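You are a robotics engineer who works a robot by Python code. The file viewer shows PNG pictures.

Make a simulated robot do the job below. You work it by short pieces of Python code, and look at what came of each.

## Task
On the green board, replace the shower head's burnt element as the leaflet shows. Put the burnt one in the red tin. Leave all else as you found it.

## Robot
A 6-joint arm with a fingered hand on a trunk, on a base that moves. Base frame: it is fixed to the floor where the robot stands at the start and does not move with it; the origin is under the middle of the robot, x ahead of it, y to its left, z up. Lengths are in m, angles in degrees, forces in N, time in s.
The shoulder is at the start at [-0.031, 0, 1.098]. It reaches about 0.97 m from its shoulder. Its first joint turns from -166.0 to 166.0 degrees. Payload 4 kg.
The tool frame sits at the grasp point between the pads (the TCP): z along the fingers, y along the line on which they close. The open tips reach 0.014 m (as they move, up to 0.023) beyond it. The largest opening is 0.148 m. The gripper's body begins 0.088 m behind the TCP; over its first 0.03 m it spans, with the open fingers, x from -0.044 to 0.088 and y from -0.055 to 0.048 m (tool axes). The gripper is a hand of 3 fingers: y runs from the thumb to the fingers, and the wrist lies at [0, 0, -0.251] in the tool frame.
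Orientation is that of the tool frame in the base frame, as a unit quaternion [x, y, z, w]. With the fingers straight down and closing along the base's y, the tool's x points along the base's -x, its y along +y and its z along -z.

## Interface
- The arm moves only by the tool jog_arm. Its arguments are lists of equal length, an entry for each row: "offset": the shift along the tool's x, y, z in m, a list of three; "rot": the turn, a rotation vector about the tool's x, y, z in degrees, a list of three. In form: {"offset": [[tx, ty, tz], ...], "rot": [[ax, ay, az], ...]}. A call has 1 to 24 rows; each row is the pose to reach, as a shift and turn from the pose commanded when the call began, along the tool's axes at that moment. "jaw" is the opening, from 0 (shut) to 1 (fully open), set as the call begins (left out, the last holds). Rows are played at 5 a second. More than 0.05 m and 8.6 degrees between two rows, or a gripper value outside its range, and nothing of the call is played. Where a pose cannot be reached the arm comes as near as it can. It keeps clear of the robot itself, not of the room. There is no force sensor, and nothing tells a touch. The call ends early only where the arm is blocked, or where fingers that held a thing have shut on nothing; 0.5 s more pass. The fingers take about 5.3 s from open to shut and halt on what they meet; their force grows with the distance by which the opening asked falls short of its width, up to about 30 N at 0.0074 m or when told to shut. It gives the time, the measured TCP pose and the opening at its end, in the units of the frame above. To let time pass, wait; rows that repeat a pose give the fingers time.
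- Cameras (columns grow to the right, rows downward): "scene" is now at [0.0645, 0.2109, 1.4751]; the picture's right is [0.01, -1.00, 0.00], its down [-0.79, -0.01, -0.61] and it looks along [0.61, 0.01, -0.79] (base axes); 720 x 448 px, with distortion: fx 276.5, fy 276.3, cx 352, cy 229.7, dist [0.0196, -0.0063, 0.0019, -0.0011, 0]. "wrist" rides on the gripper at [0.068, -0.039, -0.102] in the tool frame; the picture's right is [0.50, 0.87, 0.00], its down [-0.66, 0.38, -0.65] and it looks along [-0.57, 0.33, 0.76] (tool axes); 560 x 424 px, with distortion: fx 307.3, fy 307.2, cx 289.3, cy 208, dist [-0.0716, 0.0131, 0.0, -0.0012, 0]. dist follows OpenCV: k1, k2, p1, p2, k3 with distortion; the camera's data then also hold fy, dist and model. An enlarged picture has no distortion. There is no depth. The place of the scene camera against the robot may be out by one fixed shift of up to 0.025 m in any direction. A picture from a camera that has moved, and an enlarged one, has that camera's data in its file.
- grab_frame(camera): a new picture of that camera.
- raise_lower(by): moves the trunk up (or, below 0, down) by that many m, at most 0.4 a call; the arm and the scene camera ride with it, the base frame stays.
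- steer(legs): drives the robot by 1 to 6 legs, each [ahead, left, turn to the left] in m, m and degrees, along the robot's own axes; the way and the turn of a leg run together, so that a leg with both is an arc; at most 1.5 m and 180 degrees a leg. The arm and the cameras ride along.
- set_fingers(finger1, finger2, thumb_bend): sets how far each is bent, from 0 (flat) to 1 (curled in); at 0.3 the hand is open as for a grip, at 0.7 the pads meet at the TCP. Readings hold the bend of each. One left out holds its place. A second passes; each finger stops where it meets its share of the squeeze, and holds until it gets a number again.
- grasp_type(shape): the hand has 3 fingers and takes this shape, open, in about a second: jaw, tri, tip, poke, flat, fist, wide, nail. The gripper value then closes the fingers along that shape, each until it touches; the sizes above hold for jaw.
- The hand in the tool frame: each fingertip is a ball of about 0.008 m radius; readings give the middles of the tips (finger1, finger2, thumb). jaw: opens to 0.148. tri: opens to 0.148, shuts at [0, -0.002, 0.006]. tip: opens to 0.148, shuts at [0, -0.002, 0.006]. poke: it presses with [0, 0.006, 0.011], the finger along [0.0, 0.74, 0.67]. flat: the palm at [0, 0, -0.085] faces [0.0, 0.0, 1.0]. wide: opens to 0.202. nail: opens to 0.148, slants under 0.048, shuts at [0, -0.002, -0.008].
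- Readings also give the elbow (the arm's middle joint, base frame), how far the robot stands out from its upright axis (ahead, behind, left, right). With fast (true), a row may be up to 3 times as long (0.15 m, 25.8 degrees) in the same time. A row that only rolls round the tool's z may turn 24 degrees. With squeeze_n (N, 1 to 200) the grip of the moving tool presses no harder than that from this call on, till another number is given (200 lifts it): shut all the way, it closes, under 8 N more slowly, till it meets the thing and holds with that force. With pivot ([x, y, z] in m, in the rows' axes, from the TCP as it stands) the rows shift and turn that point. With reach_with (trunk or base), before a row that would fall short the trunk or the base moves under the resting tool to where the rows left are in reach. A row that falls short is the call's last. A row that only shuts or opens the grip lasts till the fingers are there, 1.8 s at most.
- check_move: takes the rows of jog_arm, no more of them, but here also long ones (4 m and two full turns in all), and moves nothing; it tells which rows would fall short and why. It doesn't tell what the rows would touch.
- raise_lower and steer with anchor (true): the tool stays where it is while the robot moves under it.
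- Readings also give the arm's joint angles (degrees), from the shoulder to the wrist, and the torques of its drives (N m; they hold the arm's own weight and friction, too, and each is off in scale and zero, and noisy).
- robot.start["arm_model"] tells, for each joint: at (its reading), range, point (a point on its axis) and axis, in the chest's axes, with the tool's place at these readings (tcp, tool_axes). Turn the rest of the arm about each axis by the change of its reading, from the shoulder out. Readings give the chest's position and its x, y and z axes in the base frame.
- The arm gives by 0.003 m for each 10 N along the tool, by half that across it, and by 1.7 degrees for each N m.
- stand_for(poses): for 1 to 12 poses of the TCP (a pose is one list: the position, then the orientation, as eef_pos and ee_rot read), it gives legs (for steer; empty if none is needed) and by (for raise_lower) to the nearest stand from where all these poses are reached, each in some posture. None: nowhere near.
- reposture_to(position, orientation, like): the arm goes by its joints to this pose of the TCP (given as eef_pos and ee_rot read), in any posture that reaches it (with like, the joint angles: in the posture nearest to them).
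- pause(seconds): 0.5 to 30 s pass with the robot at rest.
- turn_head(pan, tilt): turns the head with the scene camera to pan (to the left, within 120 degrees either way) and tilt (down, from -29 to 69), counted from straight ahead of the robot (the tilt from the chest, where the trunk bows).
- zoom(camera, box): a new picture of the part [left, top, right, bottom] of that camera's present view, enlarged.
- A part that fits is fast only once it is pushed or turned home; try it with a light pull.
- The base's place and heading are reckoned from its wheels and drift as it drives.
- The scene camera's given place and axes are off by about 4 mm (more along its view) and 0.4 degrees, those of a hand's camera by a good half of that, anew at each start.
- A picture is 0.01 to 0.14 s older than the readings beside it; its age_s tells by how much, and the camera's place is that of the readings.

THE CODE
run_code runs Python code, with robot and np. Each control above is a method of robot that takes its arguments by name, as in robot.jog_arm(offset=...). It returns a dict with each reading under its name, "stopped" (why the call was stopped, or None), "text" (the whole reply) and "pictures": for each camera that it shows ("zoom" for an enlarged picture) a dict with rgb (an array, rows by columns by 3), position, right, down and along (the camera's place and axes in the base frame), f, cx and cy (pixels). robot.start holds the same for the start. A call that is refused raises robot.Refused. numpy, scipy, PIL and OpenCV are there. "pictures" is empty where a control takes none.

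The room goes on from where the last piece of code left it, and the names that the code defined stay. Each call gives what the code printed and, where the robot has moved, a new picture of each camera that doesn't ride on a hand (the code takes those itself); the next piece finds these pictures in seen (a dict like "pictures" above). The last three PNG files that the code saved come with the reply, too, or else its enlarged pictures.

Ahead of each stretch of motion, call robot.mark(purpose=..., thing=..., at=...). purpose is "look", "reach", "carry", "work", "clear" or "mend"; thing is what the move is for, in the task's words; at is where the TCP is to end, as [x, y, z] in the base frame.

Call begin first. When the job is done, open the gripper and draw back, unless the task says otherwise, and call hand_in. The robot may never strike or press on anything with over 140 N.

Request:
begin()

```text
The code runs in /workdir/runs/start0.
t: 0.0
eef_pos: [0.3448, 0.032, 1.0604]
ee_rot: [0.0, 1.0, -0.001, -0.001]
opening: 0.1477
shape: jaw
bend: [0.3, 0.3, 0.3]
fingertips: [[0.0711, 0.0408, 0.0052], [-0.0713, 0.0411, 0.0063], [0.0001, -0.0824, 0.0061]]
joint angles: [-5.4, -4.5, 0.0, 118.9, -1.0, 56.7, -84.1]
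joint torques: [-0.31, -7.9, 0.44, -7.35, -0.14, -0.02, -0.04]
elbow: [0.0385, 0.002, 1.471]
trunk travel left (down, up): [-0.25, 0.067]
robot x, y, heading: [-0.0025, -0.0017, -0.1]
stands out: [0.427, 0.293, 0.334, 0.26]
chest position: [-0.0608, -0.0009, 1.1031]
chest axes: [[0.9881, 0.0, -0.154], [0.0, 1.0, 0.0], [0.154, 0.0, 0.9881]]
head pan, tilt: [0.6, 52.4]
at 0 s; pictures: scene
```

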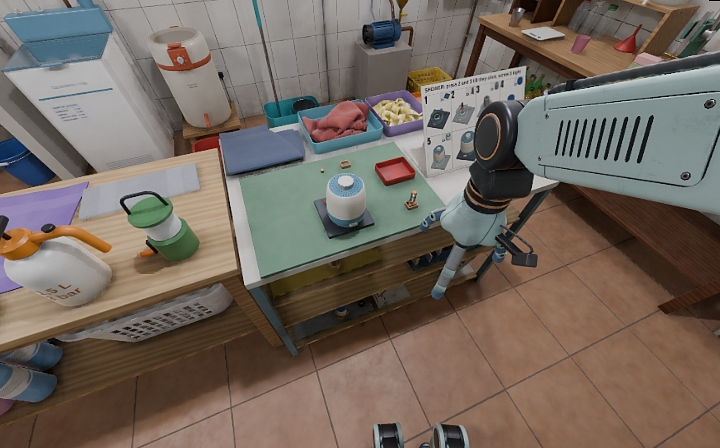

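```python
print(robot.start.keys())
print(robot.start['text'])
print(robot.start['arm_model'])
from PIL import Image
def sv(p,n): Image.fromarray(np.asarray(p['rgb']).astype('uint8')).save(n)
z=robot.zoom(camera='scene',box=[410,55,550,185]); sv(z['pictures']['zoom'],'a.png'); print(z['text'])
z=robot.zoom(camera='scene',box=[300,140,440,250]); sv(z['pictures']['zoom'],'b.png')
print({k:v for k,v in z['pictures']['zoom'].items() if k!='rgb'})
z=robot.grab_frame(camera='wrist'); sv(z['pictures']['wrist'],'c.png')
print({k:v for k,v in z['pictures']['wrist'].items() if k!='rgb'})
```

```text
dict_keys(['stopped', 'text', 't', 'eef_pos', 'ee_rot', 'opening', 'shape', 'bend', 'fingertips', 'joint angles', 'joint torques', 'elbow', 'trunk travel left (down, up)', 'robot x, y, heading', 'stands out', 'chest position', 'chest axes', 'head pan, tilt', 'pictures', 'arm_model'])
t: 0.0
eef_pos: [0.3448, 0.032, 1.0604]
ee_rot: [0.0, 1.0, -0.001, -0.001]
opening: 0.1477
shape: jaw
bend: [0.3, 0.3, 0.3]
fingertips: [[0.0711, 0.0408, 0.0052], [-0.0713, 0.0411, 0.0063], [0.0001, -0.0824, 0.0061]]
joint angles: [-5.4, -4.5, 0.0, 118.9, -1.0, 56.7, -84.1]
joint torques: [-0.31, -7.9, 0.44, -7.35, -0.14, -0.02, -0.04]
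elbow: [0.0385, 0.002, 1.471]
trunk travel left (down, up): [-0.25, 0.067]
robot x, y, heading: [-0.0025, -0.0017, -0.1]
stands out: [0.427, 0.293, 0.334, 0.26]
chest position: [-0.0608, -0.0009, 1.1031]
chest axes: [[0.9881, 0.0, -0.154], [0.0, 1.0, 0.0], [0.154, 0.0, 0.9881]]
head pan, tilt: [0.6, 52.4]
{'at': [-5.44, -4.47, 0.0, 118.9, -1.0, 56.74, -84.07], 'range': [[-164.0, 164.0], [-84.0, 118.0], [0.0, 0.0], [2.0, 147.0], [-164.0, 164.0], [-115.0, 115.0], [-172.0, 172.0]], 'point': [[0.03, 0.0, -0.1675], [0.03, 0.0, 0.0], [0.0213, -0.0008, 0.112], [0.0387, 0.0008, 0.3762], [0.1546, 0.0119, 0.3651], [0.3676, 0.0321, 0.2679], [0.3784, 0.0321, 0.1987]], 'axis': [[0.0, 0.0, -1.0], [-0.0947, 0.9955, 0.0], [0.0, 0.0, 0.0], [-0.0947, 0.9955, 0.0], [0.9064, 0.0862, -0.4136], [-0.1019, 0.9947, -0.0159], [0.1541, 0.0, -0.988]], 'slides': [False, False, False, False, False, False, False], 'tcp': [0.4062, 0.0321, 0.0202], 'tool_axes': [[-0.988, 0.0001, -0.1541], [0.0001, 1.0, 0.0], [0.1541, 0.0, -0.988]]}
3.47 times; it has an f, cx and cy of its own
{'position': array([0.0645, 0.2109, 1.4751]), 'right': array([ 0.0101, -0.9999,  0.    ]), 'down': array([-0.7922, -0.008 , -0.6103]), 'along': array([ 0.6102,  0.0062, -0.7922]), 'f': 1130.9, 'cx': 286.4, 'cy': 367.0, 'age_s': 0.029}
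{'position': array([ 0.2755, -0.0079,  1.1626]), 'right': array([-0.5004,  0.8658, -0.0018]), 'down': array([0.6541, 0.3793, 0.6544]), 'along': array([ 0.5673,  0.3264, -0.7562]), 'f': 307.3, 'cx': 289.3, 'cy': 208.0, 'fy': 307.2, 'dist': array([-0.0716,  0.0131,  0.    , -0.0012,  0.    ]), 'model': 'radial', 'age_s': 0.036}
at 0 s; pictures: a.png, b.png, c.png
```

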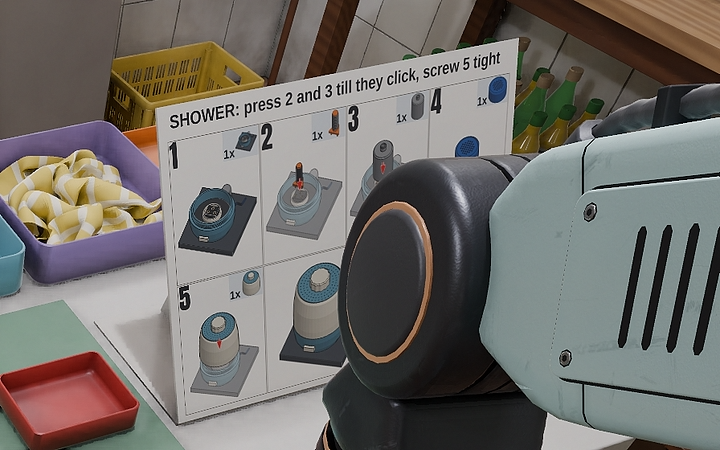

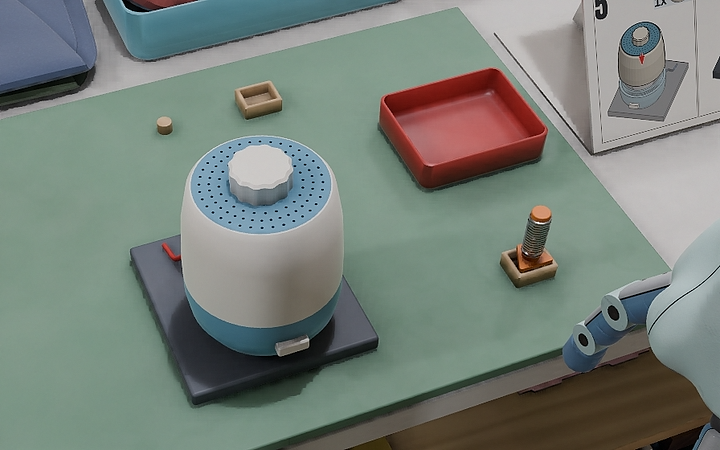

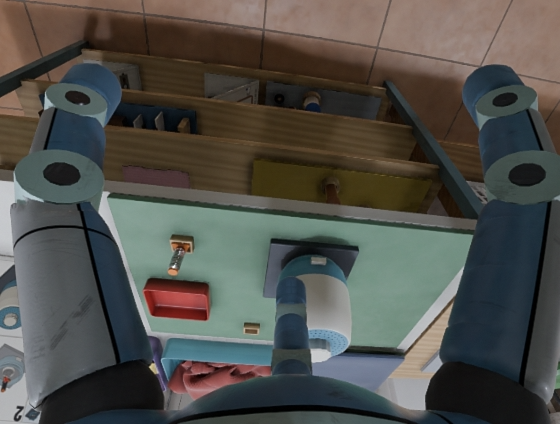

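```python
def zm(box,n,cam='scene'):
    z=robot.zoom(camera=cam,box=box); p=z['pictures']['zoom']; sv(p,n); return p
zm([420,80,490,135],'a.png');zm([420,125,490,180],'b.png');zm([470,65,540,115],'c.png')
```

```text
at 0 s; pictures: a.png, b.png, c.png
```

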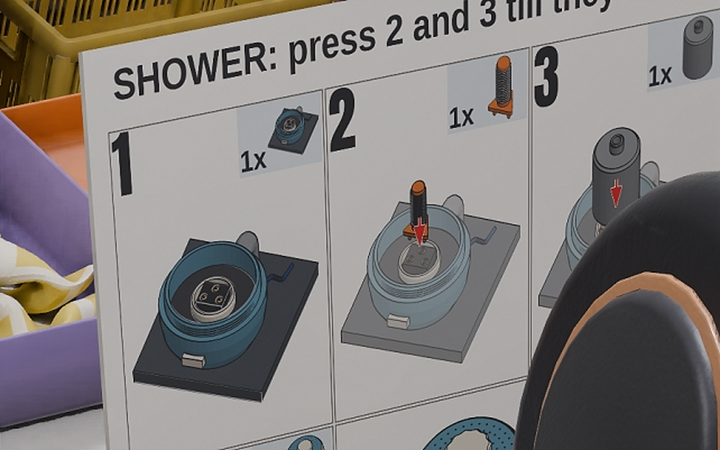

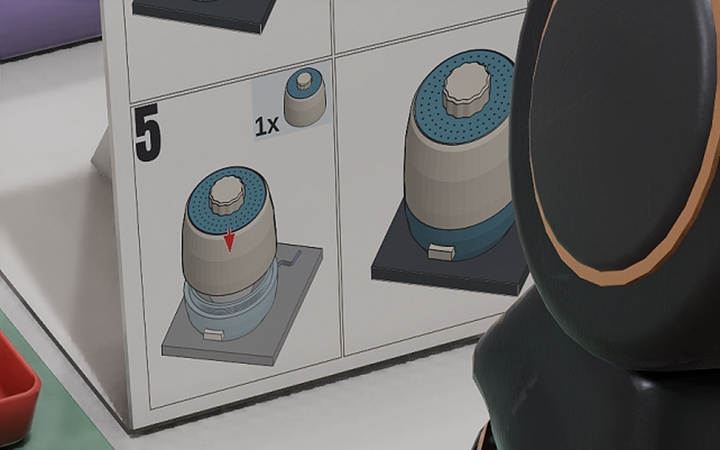

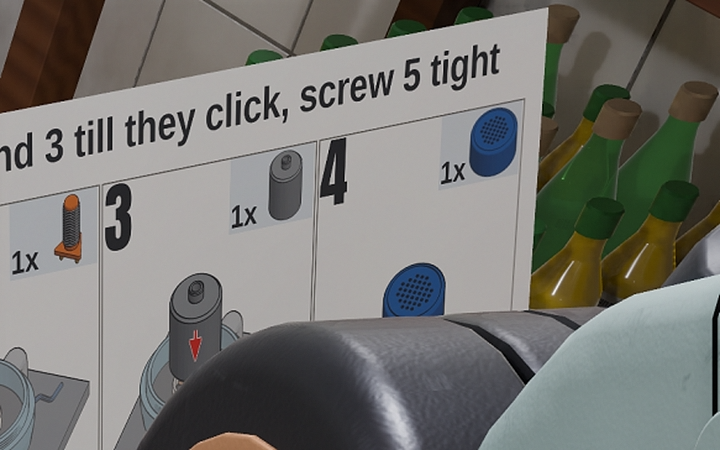

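```python
Z1=zm([300,165,400,245],'a.png');Z2=zm([385,180,440,220],'b.png');Z3=zm([305,150,365,185],'c.png')
```

```text
at 0 s; pictures: a.png, b.png, c.png
```

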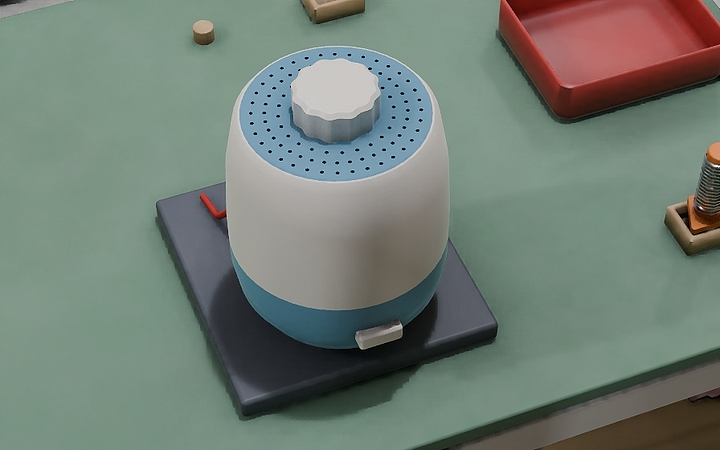

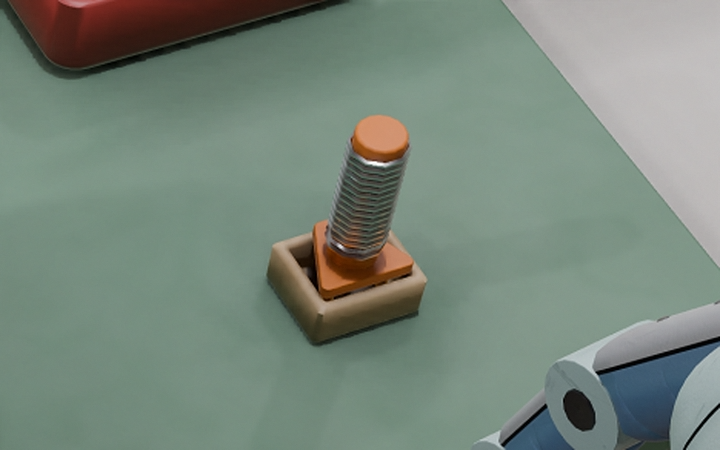

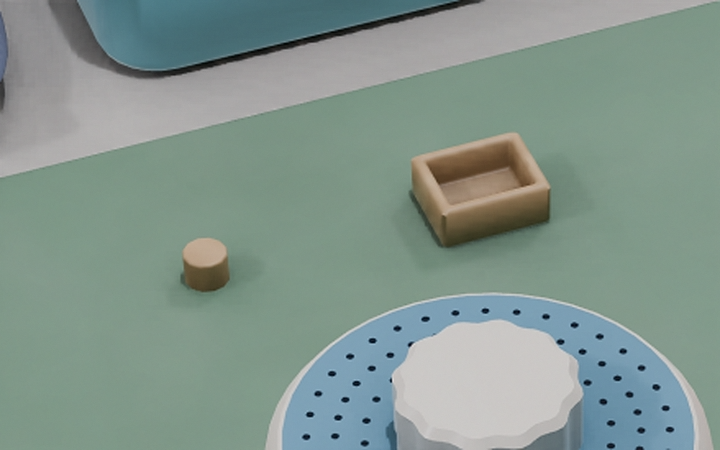

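```python
W1=zm([130,215,280,345],'a.png','wrist');W2=zm([240,225,390,375],'b.png','wrist')
S0=robot.start['pictures']['scene']
Z4=zm([230,130,460,290],'c.png')
for p in (W1,W2,Z4): print({k:v for k,v in p.items() if k!='rgb'},p['rgb'].shape)
```

```text
{'position': array([ 0.2755, -0.0079,  1.1626]), 'right': array([-0.5004,  0.8658, -0.0018]), 'down': array([0.6541, 0.3793, 0.6544]), 'along': array([ 0.5673,  0.3264, -0.7562]), 'f': 959.6, 'cx': 550.9, 'cy': -22.0, 'age_s': 0.036} (420, 560, 3)
{'position': array([ 0.2755, -0.0079,  1.1626]), 'right': array([-0.5004,  0.8658, -0.0018]), 'down': array([0.6541, 0.3793, 0.6544]), 'along': array([ 0.5673,  0.3264, -0.7562]), 'f': 832.8, 'cx': 207.3, 'cy': -46.3, 'age_s': 0.036} (420, 560, 3)
{'position': array([0.0645, 0.2109, 1.4751]), 'right': array([ 0.0101, -0.9999,  0.    ]), 'down': array([-0.7922, -0.008 , -0.6103]), 'along': array([ 0.6102,  0.0062, -0.7922]), 'f': 777.9, 'cx': 378.9, 'cy': 280.6, 'age_s': 0.029} (450, 720, 3)
at 0 s; pictures: a.png, b.png, c.png
```

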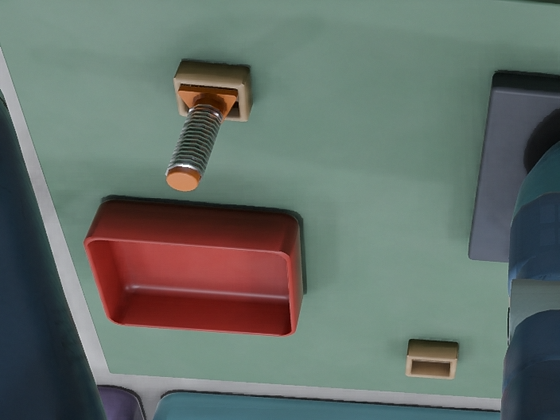

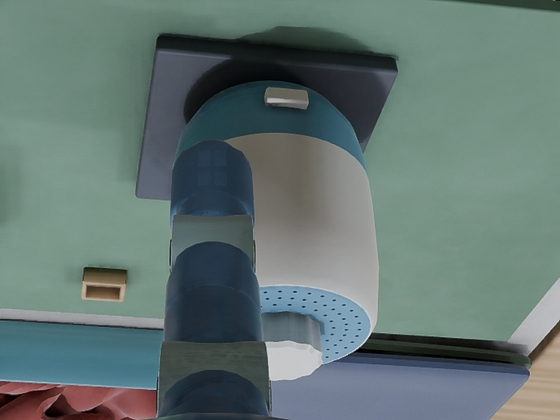

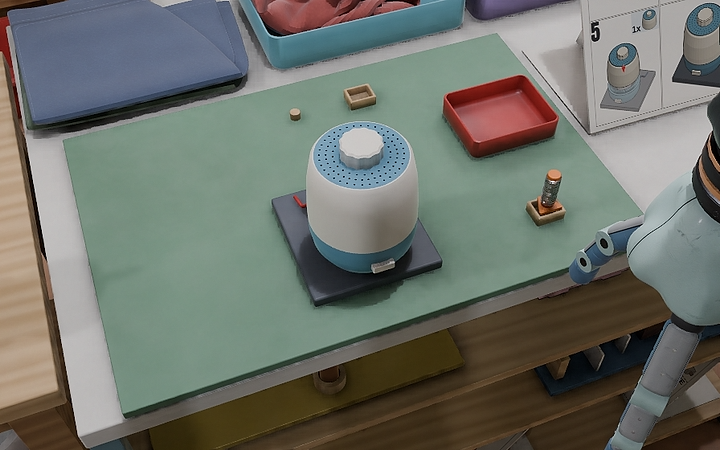

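```python
import cv2
from scipy.spatial.transform import Rotation as Rt
np.set_printoptions(precision=4,suppress=True,linewidth=160)
def ray(p,u,v):
    f=p['f'];fy=p.get('fy',f)
    if 'dist' in p and p['dist'] is not None:
        K=np.array([[f,0,p['cx']],[0,fy,p['cy']],[0,0,1]])
        x,y=cv2.undistortPoints(np.array([[[u,v]]],float),K,np.array(p['dist'],float))[0,0]
    else: x,y=(u-p['cx'])/f,(v-p['cy'])/fy
    d=np.array(p['right'])*x+np.array(p['down'])*y+np.array(p['along'])
    return np.array(p['position'],float),d/np.linalg.norm(d)
def proj(p,X):
    X=np.atleast_2d(X)-np.array(p['position'])
    c=np.stack([X@p['right'],X@p['down'],X@p['along']],1)
    f=p['f'];fy=p.get('fy',f)
    K=np.array([[f,0,p['cx']],[0,fy,p['cy']],[0,0,1]])
    d=np.array(p['dist'],float) if p.get('dist') is not None else np.zeros(5)
    return cv2.projectPoints(c,np.zeros(3),np.zeros(3),K,d)[0][:,0]
def tri(*obs):
    A=np.zeros((3,3));b=np.zeros(3);rs=[ray(*o) for o in obs]
    for o,d in rs:
        M=np.eye(3)-np.outer(d,d);A+=M;b+=M@o
    X=np.linalg.solve(A,b)
    return X,[round(float(np.linalg.norm(np.cross(X-o,d))),4) for o,d in rs]
def onz(p,u,v,z):
    o,d=ray(p,u,v);return o+d*(z-o[2])/d[2]
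print('elem top',tri((Z2,380,133),(W1,183,180)))
print('plate near left top',tri((Z1,242,406),(W2,396,72)))
print('plate near right top',tri((Z1,497,324),(W2,157,48)))
print('box far-right top', tri((Z3,516,133),(W1,407,375)))
print('box near-left top', tri((Z3,443,212),(W1,458,358)))
print('box near-left bottom', tri((Z3,444,247),(W1,458,342)))
print('holder near left bottom', tri((Z2,315,345),(W1,250,66)))
print('holder near right bottom', tri((Z2,419,313),(W1,181,61)))
print('board far right', tri((Z4,497,34),(W1,109,373)))
print('knob', tri((Z1,336,88),(W2,288,360)))
```

```text
elem top (array([0.6674, 0.0271, 0.888 ]), [0.0045, 0.0045])
plate near left top (array([0.5447, 0.2821, 0.8258]), [0.0065, 0.0065])
plate near right top (array([0.5973, 0.1472, 0.8283]), [0.0054, 0.0054])
box far-right top (array([0.8854, 0.2314, 0.834 ]), [0.0045, 0.0045])
box near-left top (array([0.8501, 0.253 , 0.8321]), [0.004, 0.004])
box near-left bottom (array([0.8502, 0.2527, 0.8197]), [0.0049, 0.0049])
holder near left bottom (array([0.6479, 0.0371, 0.8259]), [0.0052, 0.0052])
holder near right bottom (array([0.658 , 0.0066, 0.8287]), [0.0056, 0.0056])
board far right (array([1.0046, 0.0524, 0.8268]), [0.0044, 0.0044])
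knob (array([0.6072, 0.2311, 0.9856]), [0.0039, 0.0039])
at 0 s; pictures: none, as the robot has not moved
```

```python
st=robot.start
def pose(r): return np.array(r['eef_pos']),Rt.from_quat(r['ee_rot'])
P,R=pose(st)
tips=P+R.apply(np.array(st['fingertips']))
print(tips, proj(S0,tips))
def mark(p,pts,n,r=None,s=1):
    im=np.ascontiguousarray(p['rgb']).astype('uint8').copy()
    if s!=1: im=cv2.resize(im,None,fx=s,fy=s,interpolation=cv2.INTER_CUBIC)
    pts=np.atleast_2d(pts)
    for X,uv in zip(pts,proj(p,pts)):
        if abs(uv).max()>1e4: continue
        c=tuple(int(round(((a+.5)*s-.5)*16)) for a in uv)
        cv2.circle(im,c,16,(255,0,0),-1,cv2.LINE_AA,4)
        if r: cv2.circle(im,c,int(16*s*r*p['f']/((X-p['position'])@p['along'])),(255,255,0),1,cv2.LINE_AA,4)
    Image.fromarray(im).save(n)
F=[]
for i,n in enumerate('abc'):
    u,v=proj(S0,tips[i])[0]
    p=zm([int(u-32),int(v-20),int(u+32),int(v+20)],n+'.png');F.append(p);mark(p,tips[i],n+'.png',0.008);print(proj(p,tips[i]),p['f'])
```

```text
[[ 0.2737  0.0728  1.0553]
 [ 0.4161  0.0731  1.0539]
 [ 0.3447 -0.0504  1.0545]] [[436.5676 285.0127]
 [423.4227 219.4569]
 [497.8231 250.1846]]
[[366.6493 224.9663]] 3111.8
[[365.1107 230.2421]] 3105.4
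[[369.3574 226.6269]] 3105.4
at 0 s; pictures: a.png, b.png, c.png
```

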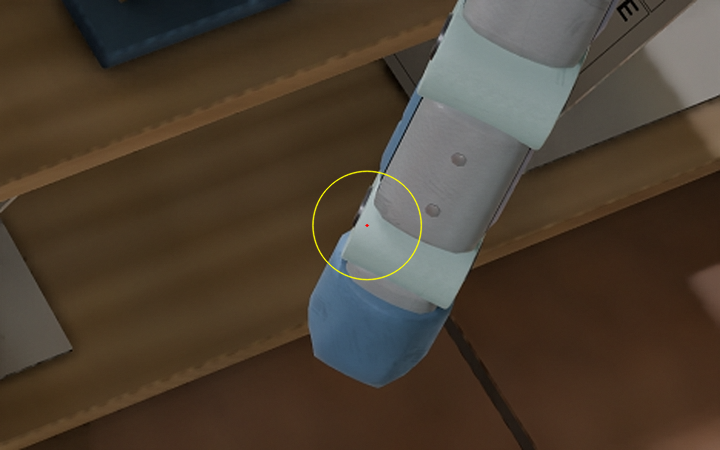

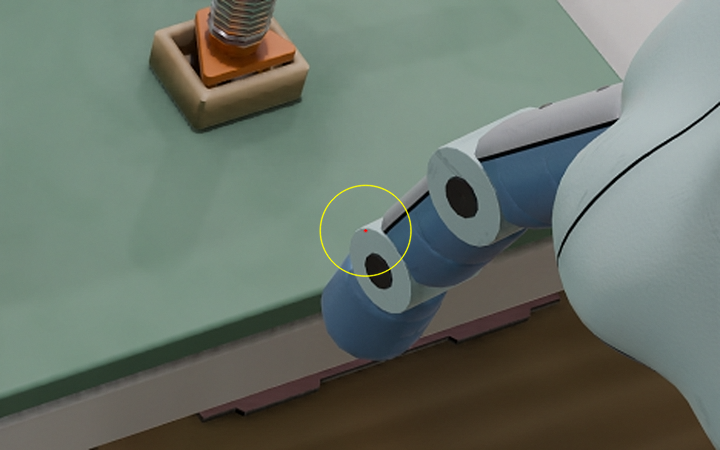

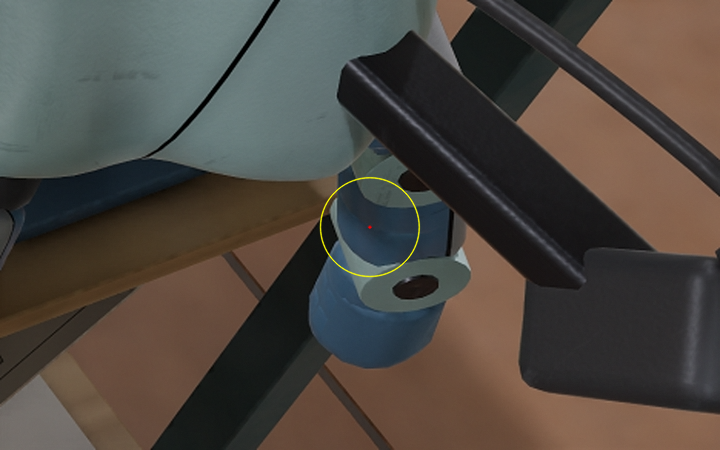

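```python
from scipy.optimize import least_squares
def sh(p,s):
    q=dict(p);q['position']=np.array(p['position'])+s;return q
pairs=[((Z2,380,133),(W1,183,180)),((Z1,242,406),(W2,396,72)),((Z1,497,324),(W2,157,48)),((Z3,516,133),(W1,407,375)),((Z3,443,212),(W1,458,358)),((Z3,444,247),(W1,458,342)),((Z2,315,345),(W1,250,66)),((Z2,419,313),(W1,181,61)),((Z4,497,34),(W1,109,373)),((Z1,336,88),(W2,288,360))]
tuv=[(368,330),(372,310),(367,315)]
def res(s):
    r=[]
    for p,uv,X in zip(F,tuv,tips):
        o,d=ray(sh(p,s),*uv);r+=list(np.cross(X-o,d))
    for a,b in pairs:
        o,d=ray(sh(a[0],s),*a[1:]);o2,d2=ray(*b);n=np.cross(d,d2);r.append(0.5*(o-o2)@n/np.linalg.norm(n))
    return np.r_[r,s*0.1]
o=least_squares(res,np.zeros(3));SH=o.x;print(SH,o.fun)
for a,b in pairs: print(tri((sh(a[0],SH),)+a[1:],b))
```

```text
[ 0.0133 -0.0008  0.0042] [ 0.0006  0.0012 -0.0001 -0.0005  0.001  -0.0007  0.0017  0.0007  0.0007  0.0006  0.0001  0.0009  0.0008  0.0015  0.0006  0.0006 -0.0001 -0.0004  0.0018
  0.0013 -0.0001  0.0004]
(array([0.688, 0.026, 0.879]), [0.0006, 0.0006])
(array([0.5503, 0.2816, 0.8293]), [0.0001, 0.0001])
(array([0.6064, 0.1478, 0.8279]), [0.0009, 0.0009])
(array([0.8998, 0.2333, 0.8315]), [0.0008, 0.0008])
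(array([0.8628, 0.2548, 0.8305]), [0.0015, 0.0015])
(array([0.863 , 0.2545, 0.8179]), [0.0006, 0.0006])
(array([0.6649, 0.0364, 0.8179]), [0.0006, 0.0006])
(array([0.6786, 0.0047, 0.8176]), [0.0001, 0.0001])
(array([1.0315, 0.0518, 0.8179]), [0.0004, 0.0004])
(array([0.616 , 0.2325, 0.9868]), [0.0018, 0.0018])
at 0 s; pictures: none, as the robot has not moved
```

```python
ZB=0.818
def zs(box,n='a.png'):
    return sh(zm(box,n),SH)
z1,z2,z3,z4=[sh(p,SH) for p in (Z1,Z2,Z3,Z4)]
for nm,uv in dict(FL=(63,140),FR=(497,34),NL=(123,416),NR=(645,215),tabNL=(79,438),leafL=(590,133),leafBack=(521,52)).items(): print(nm,onz(z4,*uv,ZB))
for uv in [(242,406),(497,324),(156,202)]: print('plate',onz(z1,*uv,0.829))
print('peg',onz(z3,206,279,ZB),onz(z3,205,252,ZB+.012))
for uv in [(443,93),(522,73),(559,118),(475,143)]: print('tin',onz(z4,*uv,ZB+.025))
def circ(c,r,n=60):
    a=np.linspace(0,2*np.pi,n);return np.array(c)+r*np.stack([np.cos(a),np.sin(a),0*a],1)
def fitc(p,uvs,z):
    X=np.array([onz(p,*uv,z) for uv in uvs])[:,:2]
    A=np.c_[2*X,np.ones(len(X))];s=np.linalg.lstsq(A,(X**2).sum(1),rcond=None)[0]
    return s[:2],np.sqrt(s[2]+s[0]**2+s[1]**2)
for z in (0.96,0.965,0.97,0.975,0.98,0.985,0.99):
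    print(z,'face',fitc(z1,[(240,110),(336,47),(433,110),(338,181),(270,160),(410,155)],z),'knob',fitc(z1,[(291,90),(336,58),(380,88),(336,120)],z))
for z in (0.87,0.88,0.89):
    print(z,fitc(z1,[(230,250),(260,289),(340,310),(400,296),(446,248)],z))
```

```text
FL [0.8045 0.6113 0.818 ]
FR [1.0308 0.0521 0.818 ]
NL [0.423  0.4558 0.818 ]
NR [ 0.6853 -0.0891  0.818 ]
tabNL [0.3999 0.4918 0.818 ]
leafL [ 0.824  -0.0476  0.818 ]
leafBack [0.9894 0.0223 0.818 ]
plate [0.5507 0.2817 0.829 ]
plate [0.6067 0.1476 0.829 ]
plate [0.695  0.3398 0.829 ]
peg [0.8485 0.3251 0.818 ] [0.8465 0.3242 0.83  ]
tin [0.8691 0.1369 0.843 ]
tin [0.9104 0.0326 0.843 ]
tin [ 0.8228 -0.004   0.843 ]
tin [0.7767 0.1023 0.843 ]
0.96 face (array([0.6318, 0.2322]), np.float64(0.046268105008961155)) knob (array([0.6476, 0.2332]), np.float64(0.021935873053140455))
0.965 face (array([0.6265, 0.232 ]), np.float64(0.04582259748669671)) knob (array([0.6421, 0.233 ]), np.float64(0.021724656353198563))
0.97 face (array([0.6211, 0.2318]), np.float64(0.04537708996442195)) knob (array([0.6366, 0.2328]), np.float64(0.021513439653254723))
0.975 face (array([0.6158, 0.2316]), np.float64(0.04493158244215299)) knob (array([0.6312, 0.2326]), np.float64(0.021302222953304813))
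0.98 face (array([0.6105, 0.2314]), np.float64(0.04448607491988262)) knob (array([0.6257, 0.2323]), np.float64(0.021091006253359506))
0.985 face (array([0.6051, 0.2312]), np.float64(0.04404056739760677)) knob (array([0.6202, 0.2321]), np.float64(0.02087978955341262))
0.99 face (array([0.5998, 0.2309]), np.float64(0.043595059875340715)) knob (array([0.6147, 0.2319]), np.float64(0.020668572853483082))
0.87 (array([0.6407, 0.2335]), np.float64(0.059397279500944596))
0.88 (array([0.6315, 0.2331]), np.float64(0.05842239351962685))
0.89 (array([0.6223, 0.2327]), np.float64(0.05744750753830498))
at 0 s; pictures: none, as the robot has not moved
```

```python
W3=zm([270,245,370,320],'a.png','wrist');W4=zm([280,310,360,370],'b.png','wrist')
z5=zs([326,168,366,198],'c.png')
```

```text
at 0 s; pictures: a.png, b.png, c.png
```

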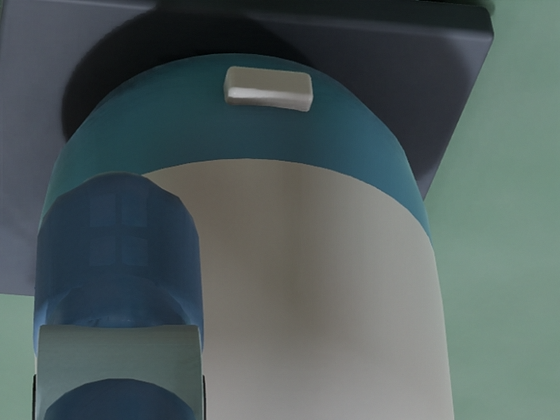

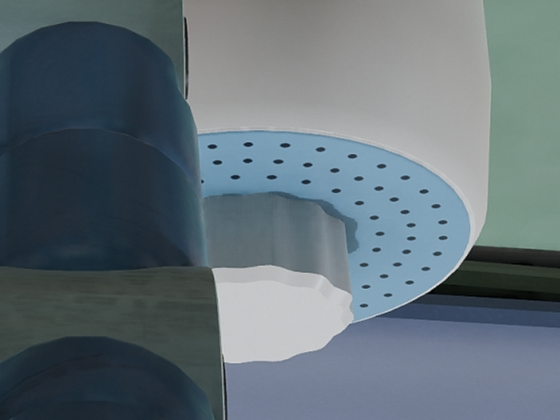

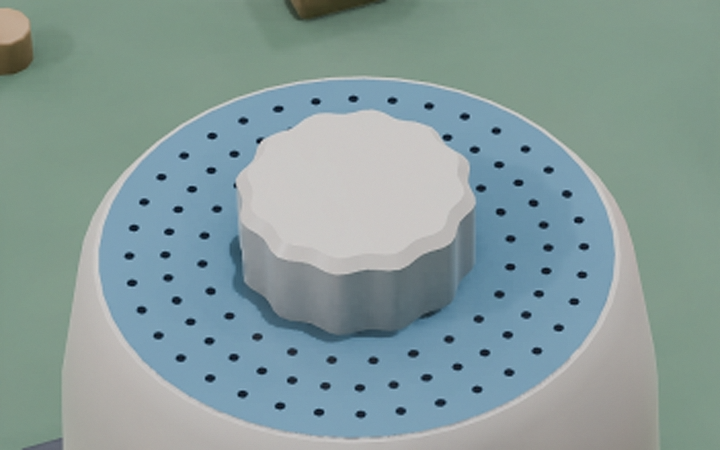

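```python
def fitrings(rings,c0,common=True):
    # rings: list of (obs list, z0, r0)
    def res(x):
        r=[]
        for i,(obs,_,_) in enumerate(rings):
            z,rad=x[2+2*i:4+2*i]
            for p,uvs in obs:
                for uv in uvs: r.append(np.linalg.norm(onz(p,*uv,z)[:2]-x[:2])-rad)
        return r
    o=least_squares(res,np.r_[c0,np.ravel([(z,r) for _,z,r in rings])]);return o.x,np.abs(o.fun).max()
face=([(z5,[(99,255),(357,79),(614,255),(360,437),(180,390),(540,385),(180,130),(530,128)]),(W4,[(200,133),(300,133),(400,157),(469,230),(440,282),(360,319)])],0.97,0.045)
seam=([(z1,[(230,250),(260,289),(340,310),(400,296),(446,248)]),(W3,[(145,175),(250,158),(340,172),(400,203),(428,236)])],0.89,0.057)
knob=([(z5,[(245,180),(360,111),(462,185),(355,257)]),(W4,[(260,280),(338,318),(260,361)])],0.99,0.02)
for r in (face,seam,knob): print(fitrings([r],[0.62,0.23]))
print(fitrings([face,seam,knob],[0.62,0.23]))
```

```text
(array([0.6211, 0.2323, 0.9692, 0.046 ]), np.float64(0.000735370230414846))
(array([0.6215, 0.2329, 0.8892, 0.0569]), np.float64(0.0012141173054238188))
(array([0.6223, 0.2325, 0.9848, 0.0189]), np.float64(0.0001936746678145168))
(array([0.6215, 0.2326, 0.969 , 0.046 , 0.8894, 0.0571, 0.9851, 0.0188]), np.float64(0.0011704832215010466))
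at 0 s; pictures: none, as the robot has not moved
```

```python
zb=zs([240,250,600,448],'a.png')
zb2=zs([340,390,500,448],'b.png')
q=[0,1,0,0]
poses=[[0.6215,0.2326,0.88]+q,[0.6215,0.2326,1.12]+q,[0.845,0.067,0.88]+q,[0.685,0.025,0.87]+q,[0.60,0.42,0.91]+q,[0.60,0.42,1.1]+q,[0.848,0.325,0.84]+q]
print(robot.stand_for(poses=poses)['text'])
print(robot.stand_for(poses=poses[:-1])['text'])
```

```text
legs: [[0.3, 0.075, 0.0]]
by: 0.0
legs: [[0.3, 0.075, 0.0]]
by: 0.0
at 0 s; pictures: scene, a.png, b.png
```

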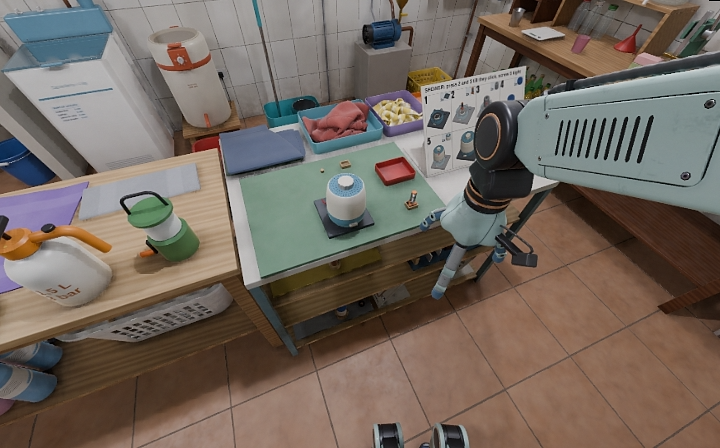

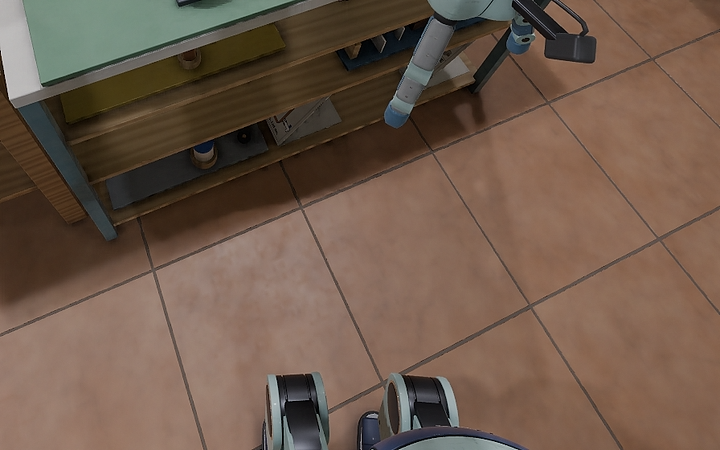

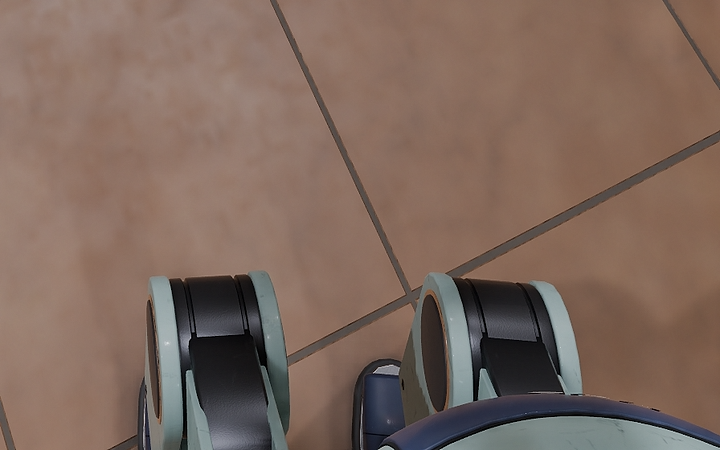

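```python
AM=robot.start['arm_model']
def fk(q,allp=False):
    T=np.eye(4);pts=[]
    for i in range(7):
        a=np.array(AM['axis'][i],float);p=np.array(AM['point'][i])
        pts.append((T@np.r_[p,1])[:3])
        if np.linalg.norm(a)<.5: continue
        M=np.eye(4);M[:3,:3]=Rt.from_rotvec(a/np.linalg.norm(a)*np.radians(q[i]-AM['at'][i])).as_matrix();M[:3,3]=p-M[:3,:3]@p
        T=T@M
    pos=(T@np.r_[AM['tcp'],1])[:3];Rm=T[:3,:3]@np.array(AM['tool_axes']).T
    return (pos,Rm,pts) if allp else (pos,Rm)
def Rdown(yaw): return Rt.from_euler('z',yaw,degrees=True)*Rt.from_quat([0,1,0,0])
def ik(P,R,cp,ca,q0):
    C=np.array(ca).T;p=C.T@(np.array(P)-cp);Rm=C.T@R.as_matrix();idx=[0,1,3,4,5,6]
    def res(x):
        q=np.zeros(7);q[idx]=x;a,b=fk(q)
        return np.r_[a-p,0.3*Rt.from_matrix(b@Rm.T).as_rotvec()]
    lo=np.array(AM['range'])[idx,0].copy();hi=np.array(AM['range'])[idx,1].copy();lo[-1]=-400;hi[-1]=400
    o=least_squares(res,np.array(q0)[idx],bounds=(lo,hi));return o.x.round(1),np.linalg.norm(o.fun).round(4)
print(ik(st['eef_pos'],Rdown(0),np.array(st['chest position']),st['chest axes'],st['joint angles']))
for d in ([0.18,0.08,0],[0.22,0.08,0],[0.26,0.08,0]):
    print(d)
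    for p in poses: print(p[:3],ik(p[:3],Rdown(0),np.array(st['chest position'])+d,st['chest axes'],st['joint angles']))
```

```text
(array([ -5.6,  -4.3, 118.7,  -1. ,  56.8, -84. ]), np.float64(0.0))
[0.18, 0.08, 0]
[0.6215, 0.2326, 0.88] (array([-18.4,  27.9, 105.2,  -4.5,  38.5, -68.3]), np.float64(0.0))
[0.6215, 0.2326, 1.12] (array([-19.9,  10.4,  89.1,  -3.1,  72.2, -69.4]), np.float64(0.0))
[0.845, 0.067, 0.88] (array([  1. ,  57.6,  43.5,   0.2,  70. , -91.1]), np.float64(0.0))
[0.685, 0.025, 0.87] (array([  5.9,  33.2,  95.8,   1.3,  42.2, -96.8]), np.float64(0.0))
[0.6, 0.42, 0.91] (array([-38. ,  34.4,  88.6,  -7.1,  50.2, -47.8]), np.float64(0.0))
[0.6, 0.42, 1.1] (array([-40. ,  23.4,  74.6,  -5.9,  75.3, -48.9]), np.float64(0.0))
[0.848, 0.325, 0.84] (array([-19.6,  76.5,  12.1,  -3. ,  81.5, -70.3]), np.float64(0.0132))
[0.22, 0.08, 0]
[0.6215, 0.2326, 0.88] (array([-20. ,  24. , 113.2,  -5.3,  34.5, -65.9]), np.float64(0.0))
[0.6215, 0.2326, 1.12] (array([-21.7,   4.8,  97.2,  -3.5,  69.8, -67.3]), np.float64(0.0))
[0.845, 0.067, 0.88] (array([  1.1,  48.7,  61.8,   0.2,  60.6, -91.2]), np.float64(0.0))
[0.685, 0.025, 0.87] (array([  6.3,  28.8, 104.9,   1.6,  37.5, -97.5]), np.float64(0.0))
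[0.6, 0.42, 0.91] (array([-40.7,  30.8,  96.2,  -7.9,  46.5, -44.2]), np.float64(0.0))
[0.6, 0.42, 1.1] (array([-42.9,  18.5,  82.8,  -6.3,  72.3, -45.6]), np.float64(0.0))
[0.848, 0.325, 0.84] (array([-20.7,  63.5,  39.3,  -3.3,  68.9, -68.4]), np.float64(0.0))
[0.26, 0.08, 0]
[0.6215, 0.2326, 0.88] (array([-21.8,  20.4, 120.7,  -6.4,  30.8, -62.9]), np.float64(0.0))
[0.6215, 0.2326, 1.12] (array([-23.9,  -0.6, 104.4,  -3.9,  68.2, -64.9]), np.float64(0.0))
[0.845, 0.067, 0.88] (array([  1.1,  42.2,  75.2,   0.2,  53.8, -91.3]), np.float64(0.0))
[0.685, 0.025, 0.87] (array([  6.9,  24.8, 113.3,   1.9,  33.1, -98.4]), np.float64(0.0))
[0.6, 0.42, 0.91] (array([-43.7,  27.5, 103.1,  -8.9,  43.3, -40.2]), np.float64(0.0))
[0.6, 0.42, 1.1] (array([-46.1,  14.2,  89.9,  -6.8,  69.9, -41.9]), np.float64(0.0))
[0.848, 0.325, 0.84] (array([-21.9,  54.6,  58.2,  -3.8,  59.1, -66.4]), np.float64(0.0))
at 0 s; pictures: none, as the robot has not moved
```

```python
robot.mark(purpose='reach',thing='shower head cover',at=[0.555,0.112,1.06])
r=robot.steer(legs=[[0.21,0.08,0]]);print(r['text'])
```

```text
t: 2.1
eef_pos: [0.5568, 0.1122, 1.0607]
ee_rot: [-0.001, 1.0, -0.001, -0.001]
opening: 0.1477
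shape: jaw
bend: [0.3, 0.3, 0.3]
fingertips: [[0.0711, 0.0408, 0.0052], [-0.0713, 0.0411, 0.0063], [0.0001, -0.0824, 0.0061]]
joint angles: [-5.4, -4.5, 0.0, 118.9, -1.0, 56.7, -84.1]
joint torques: [-0.3, -7.4, 0.23, -7.83, -0.17, 0.06, -0.05]
elbow: [0.2474, 0.0822, 1.4691]
trunk travel left (down, up): [-0.25, 0.067]
robot x, y, heading: [0.2129, 0.0787, 0.2]
stands out: [0.427, 0.292, 0.334, 0.26]
chest position: [0.1525, 0.0787, 1.1029]
chest axes: [[0.988, 0.0012, -0.1544], [-0.0013, 1.0, -0.0001], [0.1544, 0.0003, 0.988]]
head pan, tilt: [0.6, 52.4]
at 2 s; pictures: scene
```

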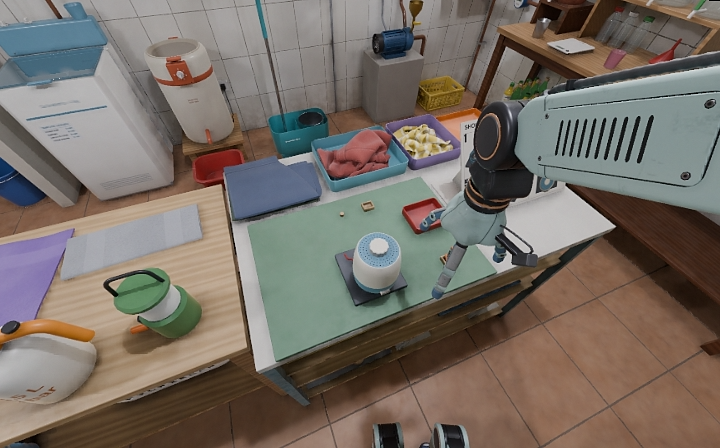

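```python
y1=zs([325,220,435,310],'a.png')
y2=zs([350,228,406,264],'b.png')
def gw(n='w.png'):
    p=robot.grab_frame(camera='wrist')['pictures']['wrist'];sv(p,n);return p
w=gw('c.png')
```

```text
at 2 s; pictures: a.png, b.png, c.png
```

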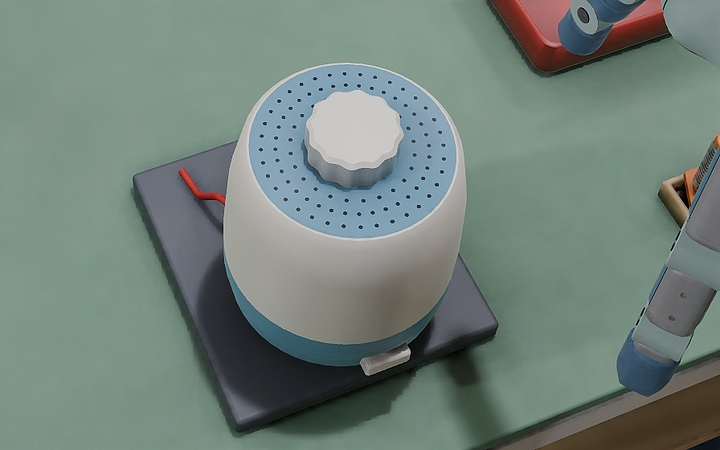

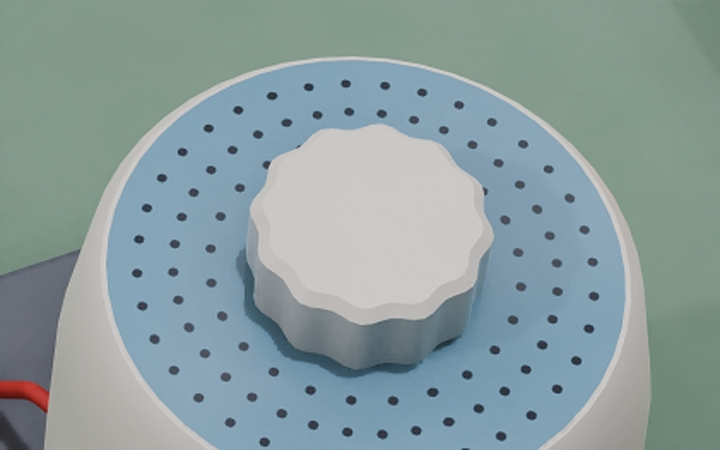

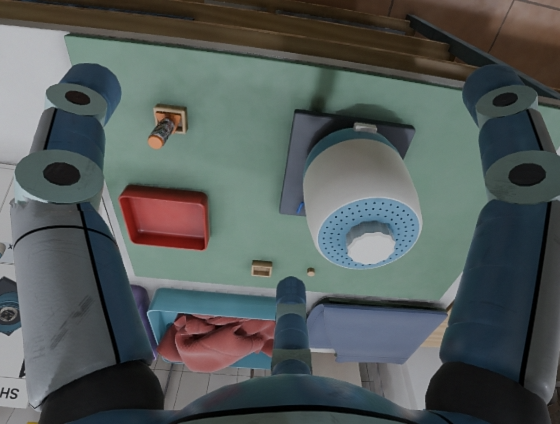

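```python
V1=zm([305,185,435,280],'a.png','wrist');V2=zm([130,95,210,155],'b.png','wrist');V3=zm([265,95,435,230],'c.png','wrist')
def blueface(p):
    im=cv2.GaussianBlur(p['rgb'].astype('uint8'),(3,3),0).astype(int)
    m=((im[...,2]-im[...,0]>25)&(im[...,2]>120)&(im[...,2]-im[...,1]>5)).astype('uint8')
    cs,_=cv2.findContours(m,cv2.RETR_EXTERNAL,cv2.CHAIN_APPROX_NONE);c=max(cs,key=cv2.contourArea)[:,0]
    return c[::max(1,len(c)//40)]
o1=(y1,blueface(y1));o2=(V1,blueface(V1))
print(fitrings([([o1,o2],0.97,0.045)],[0.62,0.23]))
for z in (0.965,0.969,0.973): print(z,fitc(*o1,z),fitc(*o2,z),fitc(z1,blueface(z1),z))
```

```text
(array([0.628 , 0.2357, 0.9693, 0.0456]), np.float64(0.0013118888432686396))
0.965 (array([0.6318, 0.2353]), np.float64(0.04577743806822694)) (array([0.63  , 0.2394]), np.float64(0.04682655620407506)) (array([0.6263, 0.2326]), np.float64(0.04592136316537001))
0.969 (array([0.6291, 0.2357]), np.float64(0.04542131405035589)) (array([0.6271, 0.2361]), np.float64(0.04587865020804123)) (array([0.622 , 0.2324]), np.float64(0.045564188952727035))
0.973 (array([0.6265, 0.2361]), np.float64(0.045065190032482605)) (array([0.6242, 0.2327]), np.float64(0.04493074421200361)) (array([0.6178, 0.2322]), np.float64(0.04520701474008866))
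at 2 s; pictures: a.png, b.png, c.png
```

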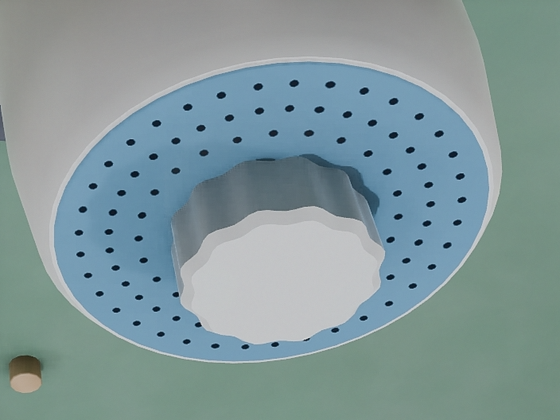

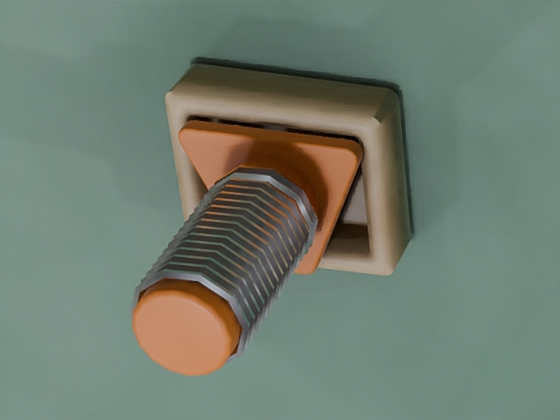

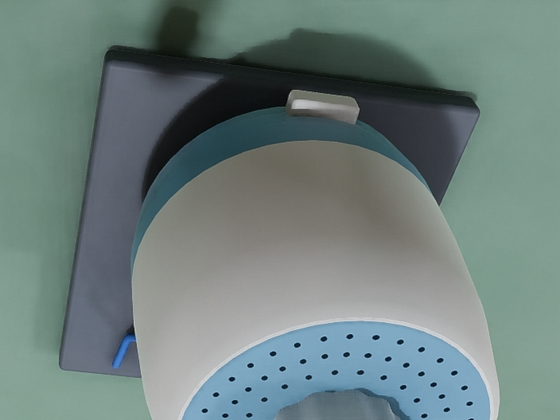

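```python
class S: pass
S.P=np.array(r['eef_pos']);S.R=Rt.from_quat(r['ee_rot']);S.yaw=0.;S.last=r
def show(r):
    P,R=pose(r);e=(R*Rdown(S.yaw).inv()).as_rotvec(degrees=True)
    print('t',r['t'],'P',P,'dP mm',((P-S.P)*1e3).round(1),'yaw',round(S.yaw,1),'err',e.round(2),'open',r['opening'],'stopped',r['stopped'])
    print('  q',r['joint angles'],'tq',r['joint torques'],'tips',r['fingertips'])
def play(rows,**kw):
    # rows: list of (P,yaw) or (P,yaw,R)
    off=[];rot=[];Rs=[]
    for row in rows:
        R=row[2] if len(row)>2 else Rdown(row[1]);Rs.append(R)
        off.append([float(a) for a in S.R.inv().apply(np.array(row[0])-S.P).round(5)]);rot.append((S.R.inv()*R).as_rotvec(degrees=True))
    rot=[[float(a) for a in x.round(3)] for x in rot]
    r=robot.jog_arm(offset=off,rot=rot,**kw)
    S.P=np.array(rows[-1][0],float);S.R=Rs[-1];S.yaw=rows[-1][1];S.last=r
    show(r)
    if r['stopped']: print(r['text'])
    return r
def line(P,yaw=None,n=None,v=0.03,w=8.4,P0=None,y0=None):
    P0=S.P if P0 is None else np.array(P0);y0=S.yaw if y0 is None else y0;yaw=y0 if yaw is None else yaw;P=np.array(P,float)
    if n is None: n=int(max(1,np.ceil(np.linalg.norm(P-P0)/v-1e-6),np.ceil(abs(yaw-y0)/w-1e-6)))
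    return [(P0+(P-P0)*k/n,y0+(yaw-y0)*k/n) for k in range(1,n+1)]
def then(rows,P,yaw=None,**kw): return rows+line(P,yaw,P0=rows[-1][0],y0=rows[-1][1],**kw)
AX=np.array([0.628,0.2357])
robot.mark(purpose='reach',thing='shower head cover',at=[*AX,1.025])
play(line([0.60,0.19,1.055],-80))
w1=gw('a.png');L1=zm([100,230,460,424],'b.png','wrist')
U1=zm([100,0,460,300],'u1.png','wrist')
play(line([*AX,1.025],-226),jaw=0.5)
w2=gw('c.png');sv(w1,'a.png');sv(L1,'b.png')
```

```text
t 4.4 P [0.6008 0.1915 1.0544] dP mm [ 0.8  1.5 -0.6] yaw -80.0 err [ 0.32  0.03 -0.34] open 0.1477 stopped None
  q [-15.9, 4.1, 0.0, 109.2, -2.5, 58.1, 7.4] tq [-0.95, -9.86, 0.23, -7.05, 0.03, -0.06, -0.1] tips [[0.0711, 0.0408, 0.0052], [-0.0713, 0.0411, 0.0063], [0.0001, -0.0824, 0.0061]]
t 8.4 P [0.629  0.2358 1.0255] dP mm [1.  0.1 0.5] yaw -226.0 err [ 0.17 -0.2  -0.31] open 0.0734 stopped None
  q [-20.6, 11.7, 0.0, 103.9, -3.6, 56.0, 158.8] tq [-0.78, -12.36, 0.49, -7.77, -0.17, 0.01, -0.01] tips [[0.0397, 0.0233, 0.0055], [-0.0389, 0.0228, 0.0055], [0.0004, -0.0449, 0.0057]]
at 8 s; pictures: scene, c.png, a.png, b.png
```

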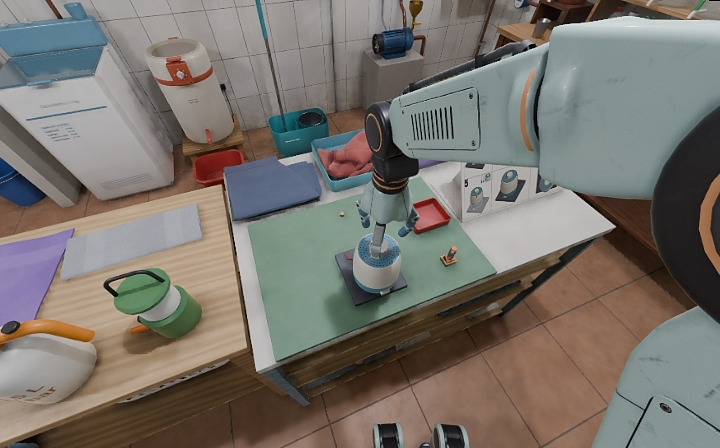

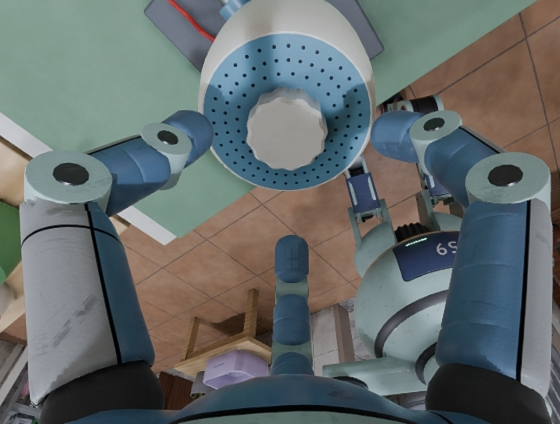

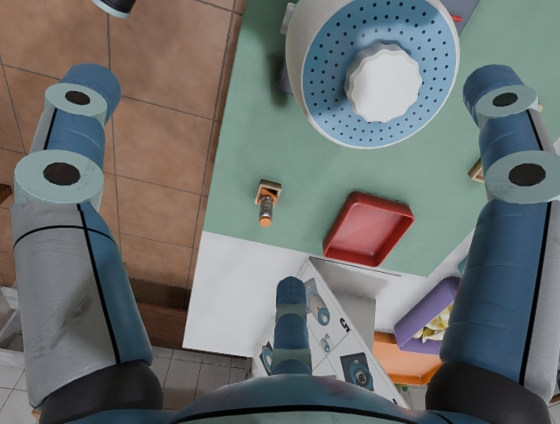

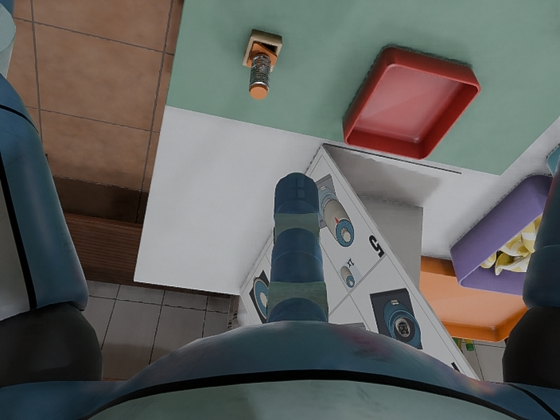

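```python
zs([455,150,570,225],'a.png')
X1=zm([180,15,400,205],'b.png','wrist')
y3=zs([330,190,440,300],'c.png')
def hullpts(p,th=15):
    im=cv2.GaussianBlur(p['rgb'].astype('uint8'),(3,3),0).astype(int)
    m=((im[...,2]-im[...,0]>th)&(im[...,2]-im[...,1]>5)).astype('uint8')
    m=cv2.morphologyEx(m,cv2.MORPH_OPEN,np.ones((3,3)))
    cs,_=cv2.findContours(m,cv2.RETR_EXTERNAL,cv2.CHAIN_APPROX_NONE);c=max(cs,key=cv2.contourArea)[:,0]
    c=c[(c[:,1]>2)]
    return c[::max(1,len(c)//40)]
o3=(X1,hullpts(X1));o4=(U1,hullpts(U1,25))
for z in (0.966,0.969,0.972): print(z,fitc(*o2,z),fitc(*o3,z),fitc(*o4,z))
print(fitrings([([o2,o3],0.97,0.045)],[0.62,0.23]))
```

```text
0.966 (array([0.6292, 0.2386]), np.float64(0.046589579705062244)) (array([0.6314, 0.244 ]), np.float64(0.04918163139506373)) (array([0.6315, 0.239 ]), np.float64(0.04672147804627878))
0.969 (array([0.6271, 0.2361]), np.float64(0.04587865020804123)) (array([0.6327, 0.2434]), np.float64(0.048263492663361426)) (array([0.6302, 0.2391]), np.float64(0.04599145495181194))
0.972 (array([0.625 , 0.2335]), np.float64(0.04516772071101508)) (array([0.6341, 0.2429]), np.float64(0.04734535393165892)) (array([0.6289, 0.2393]), np.float64(0.045261431857330905))
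(array([0.6307, 0.2422, 0.9635, 0.0485]), np.float64(0.01659129726225119))
at 8 s; pictures: a.png, b.png, c.png
```

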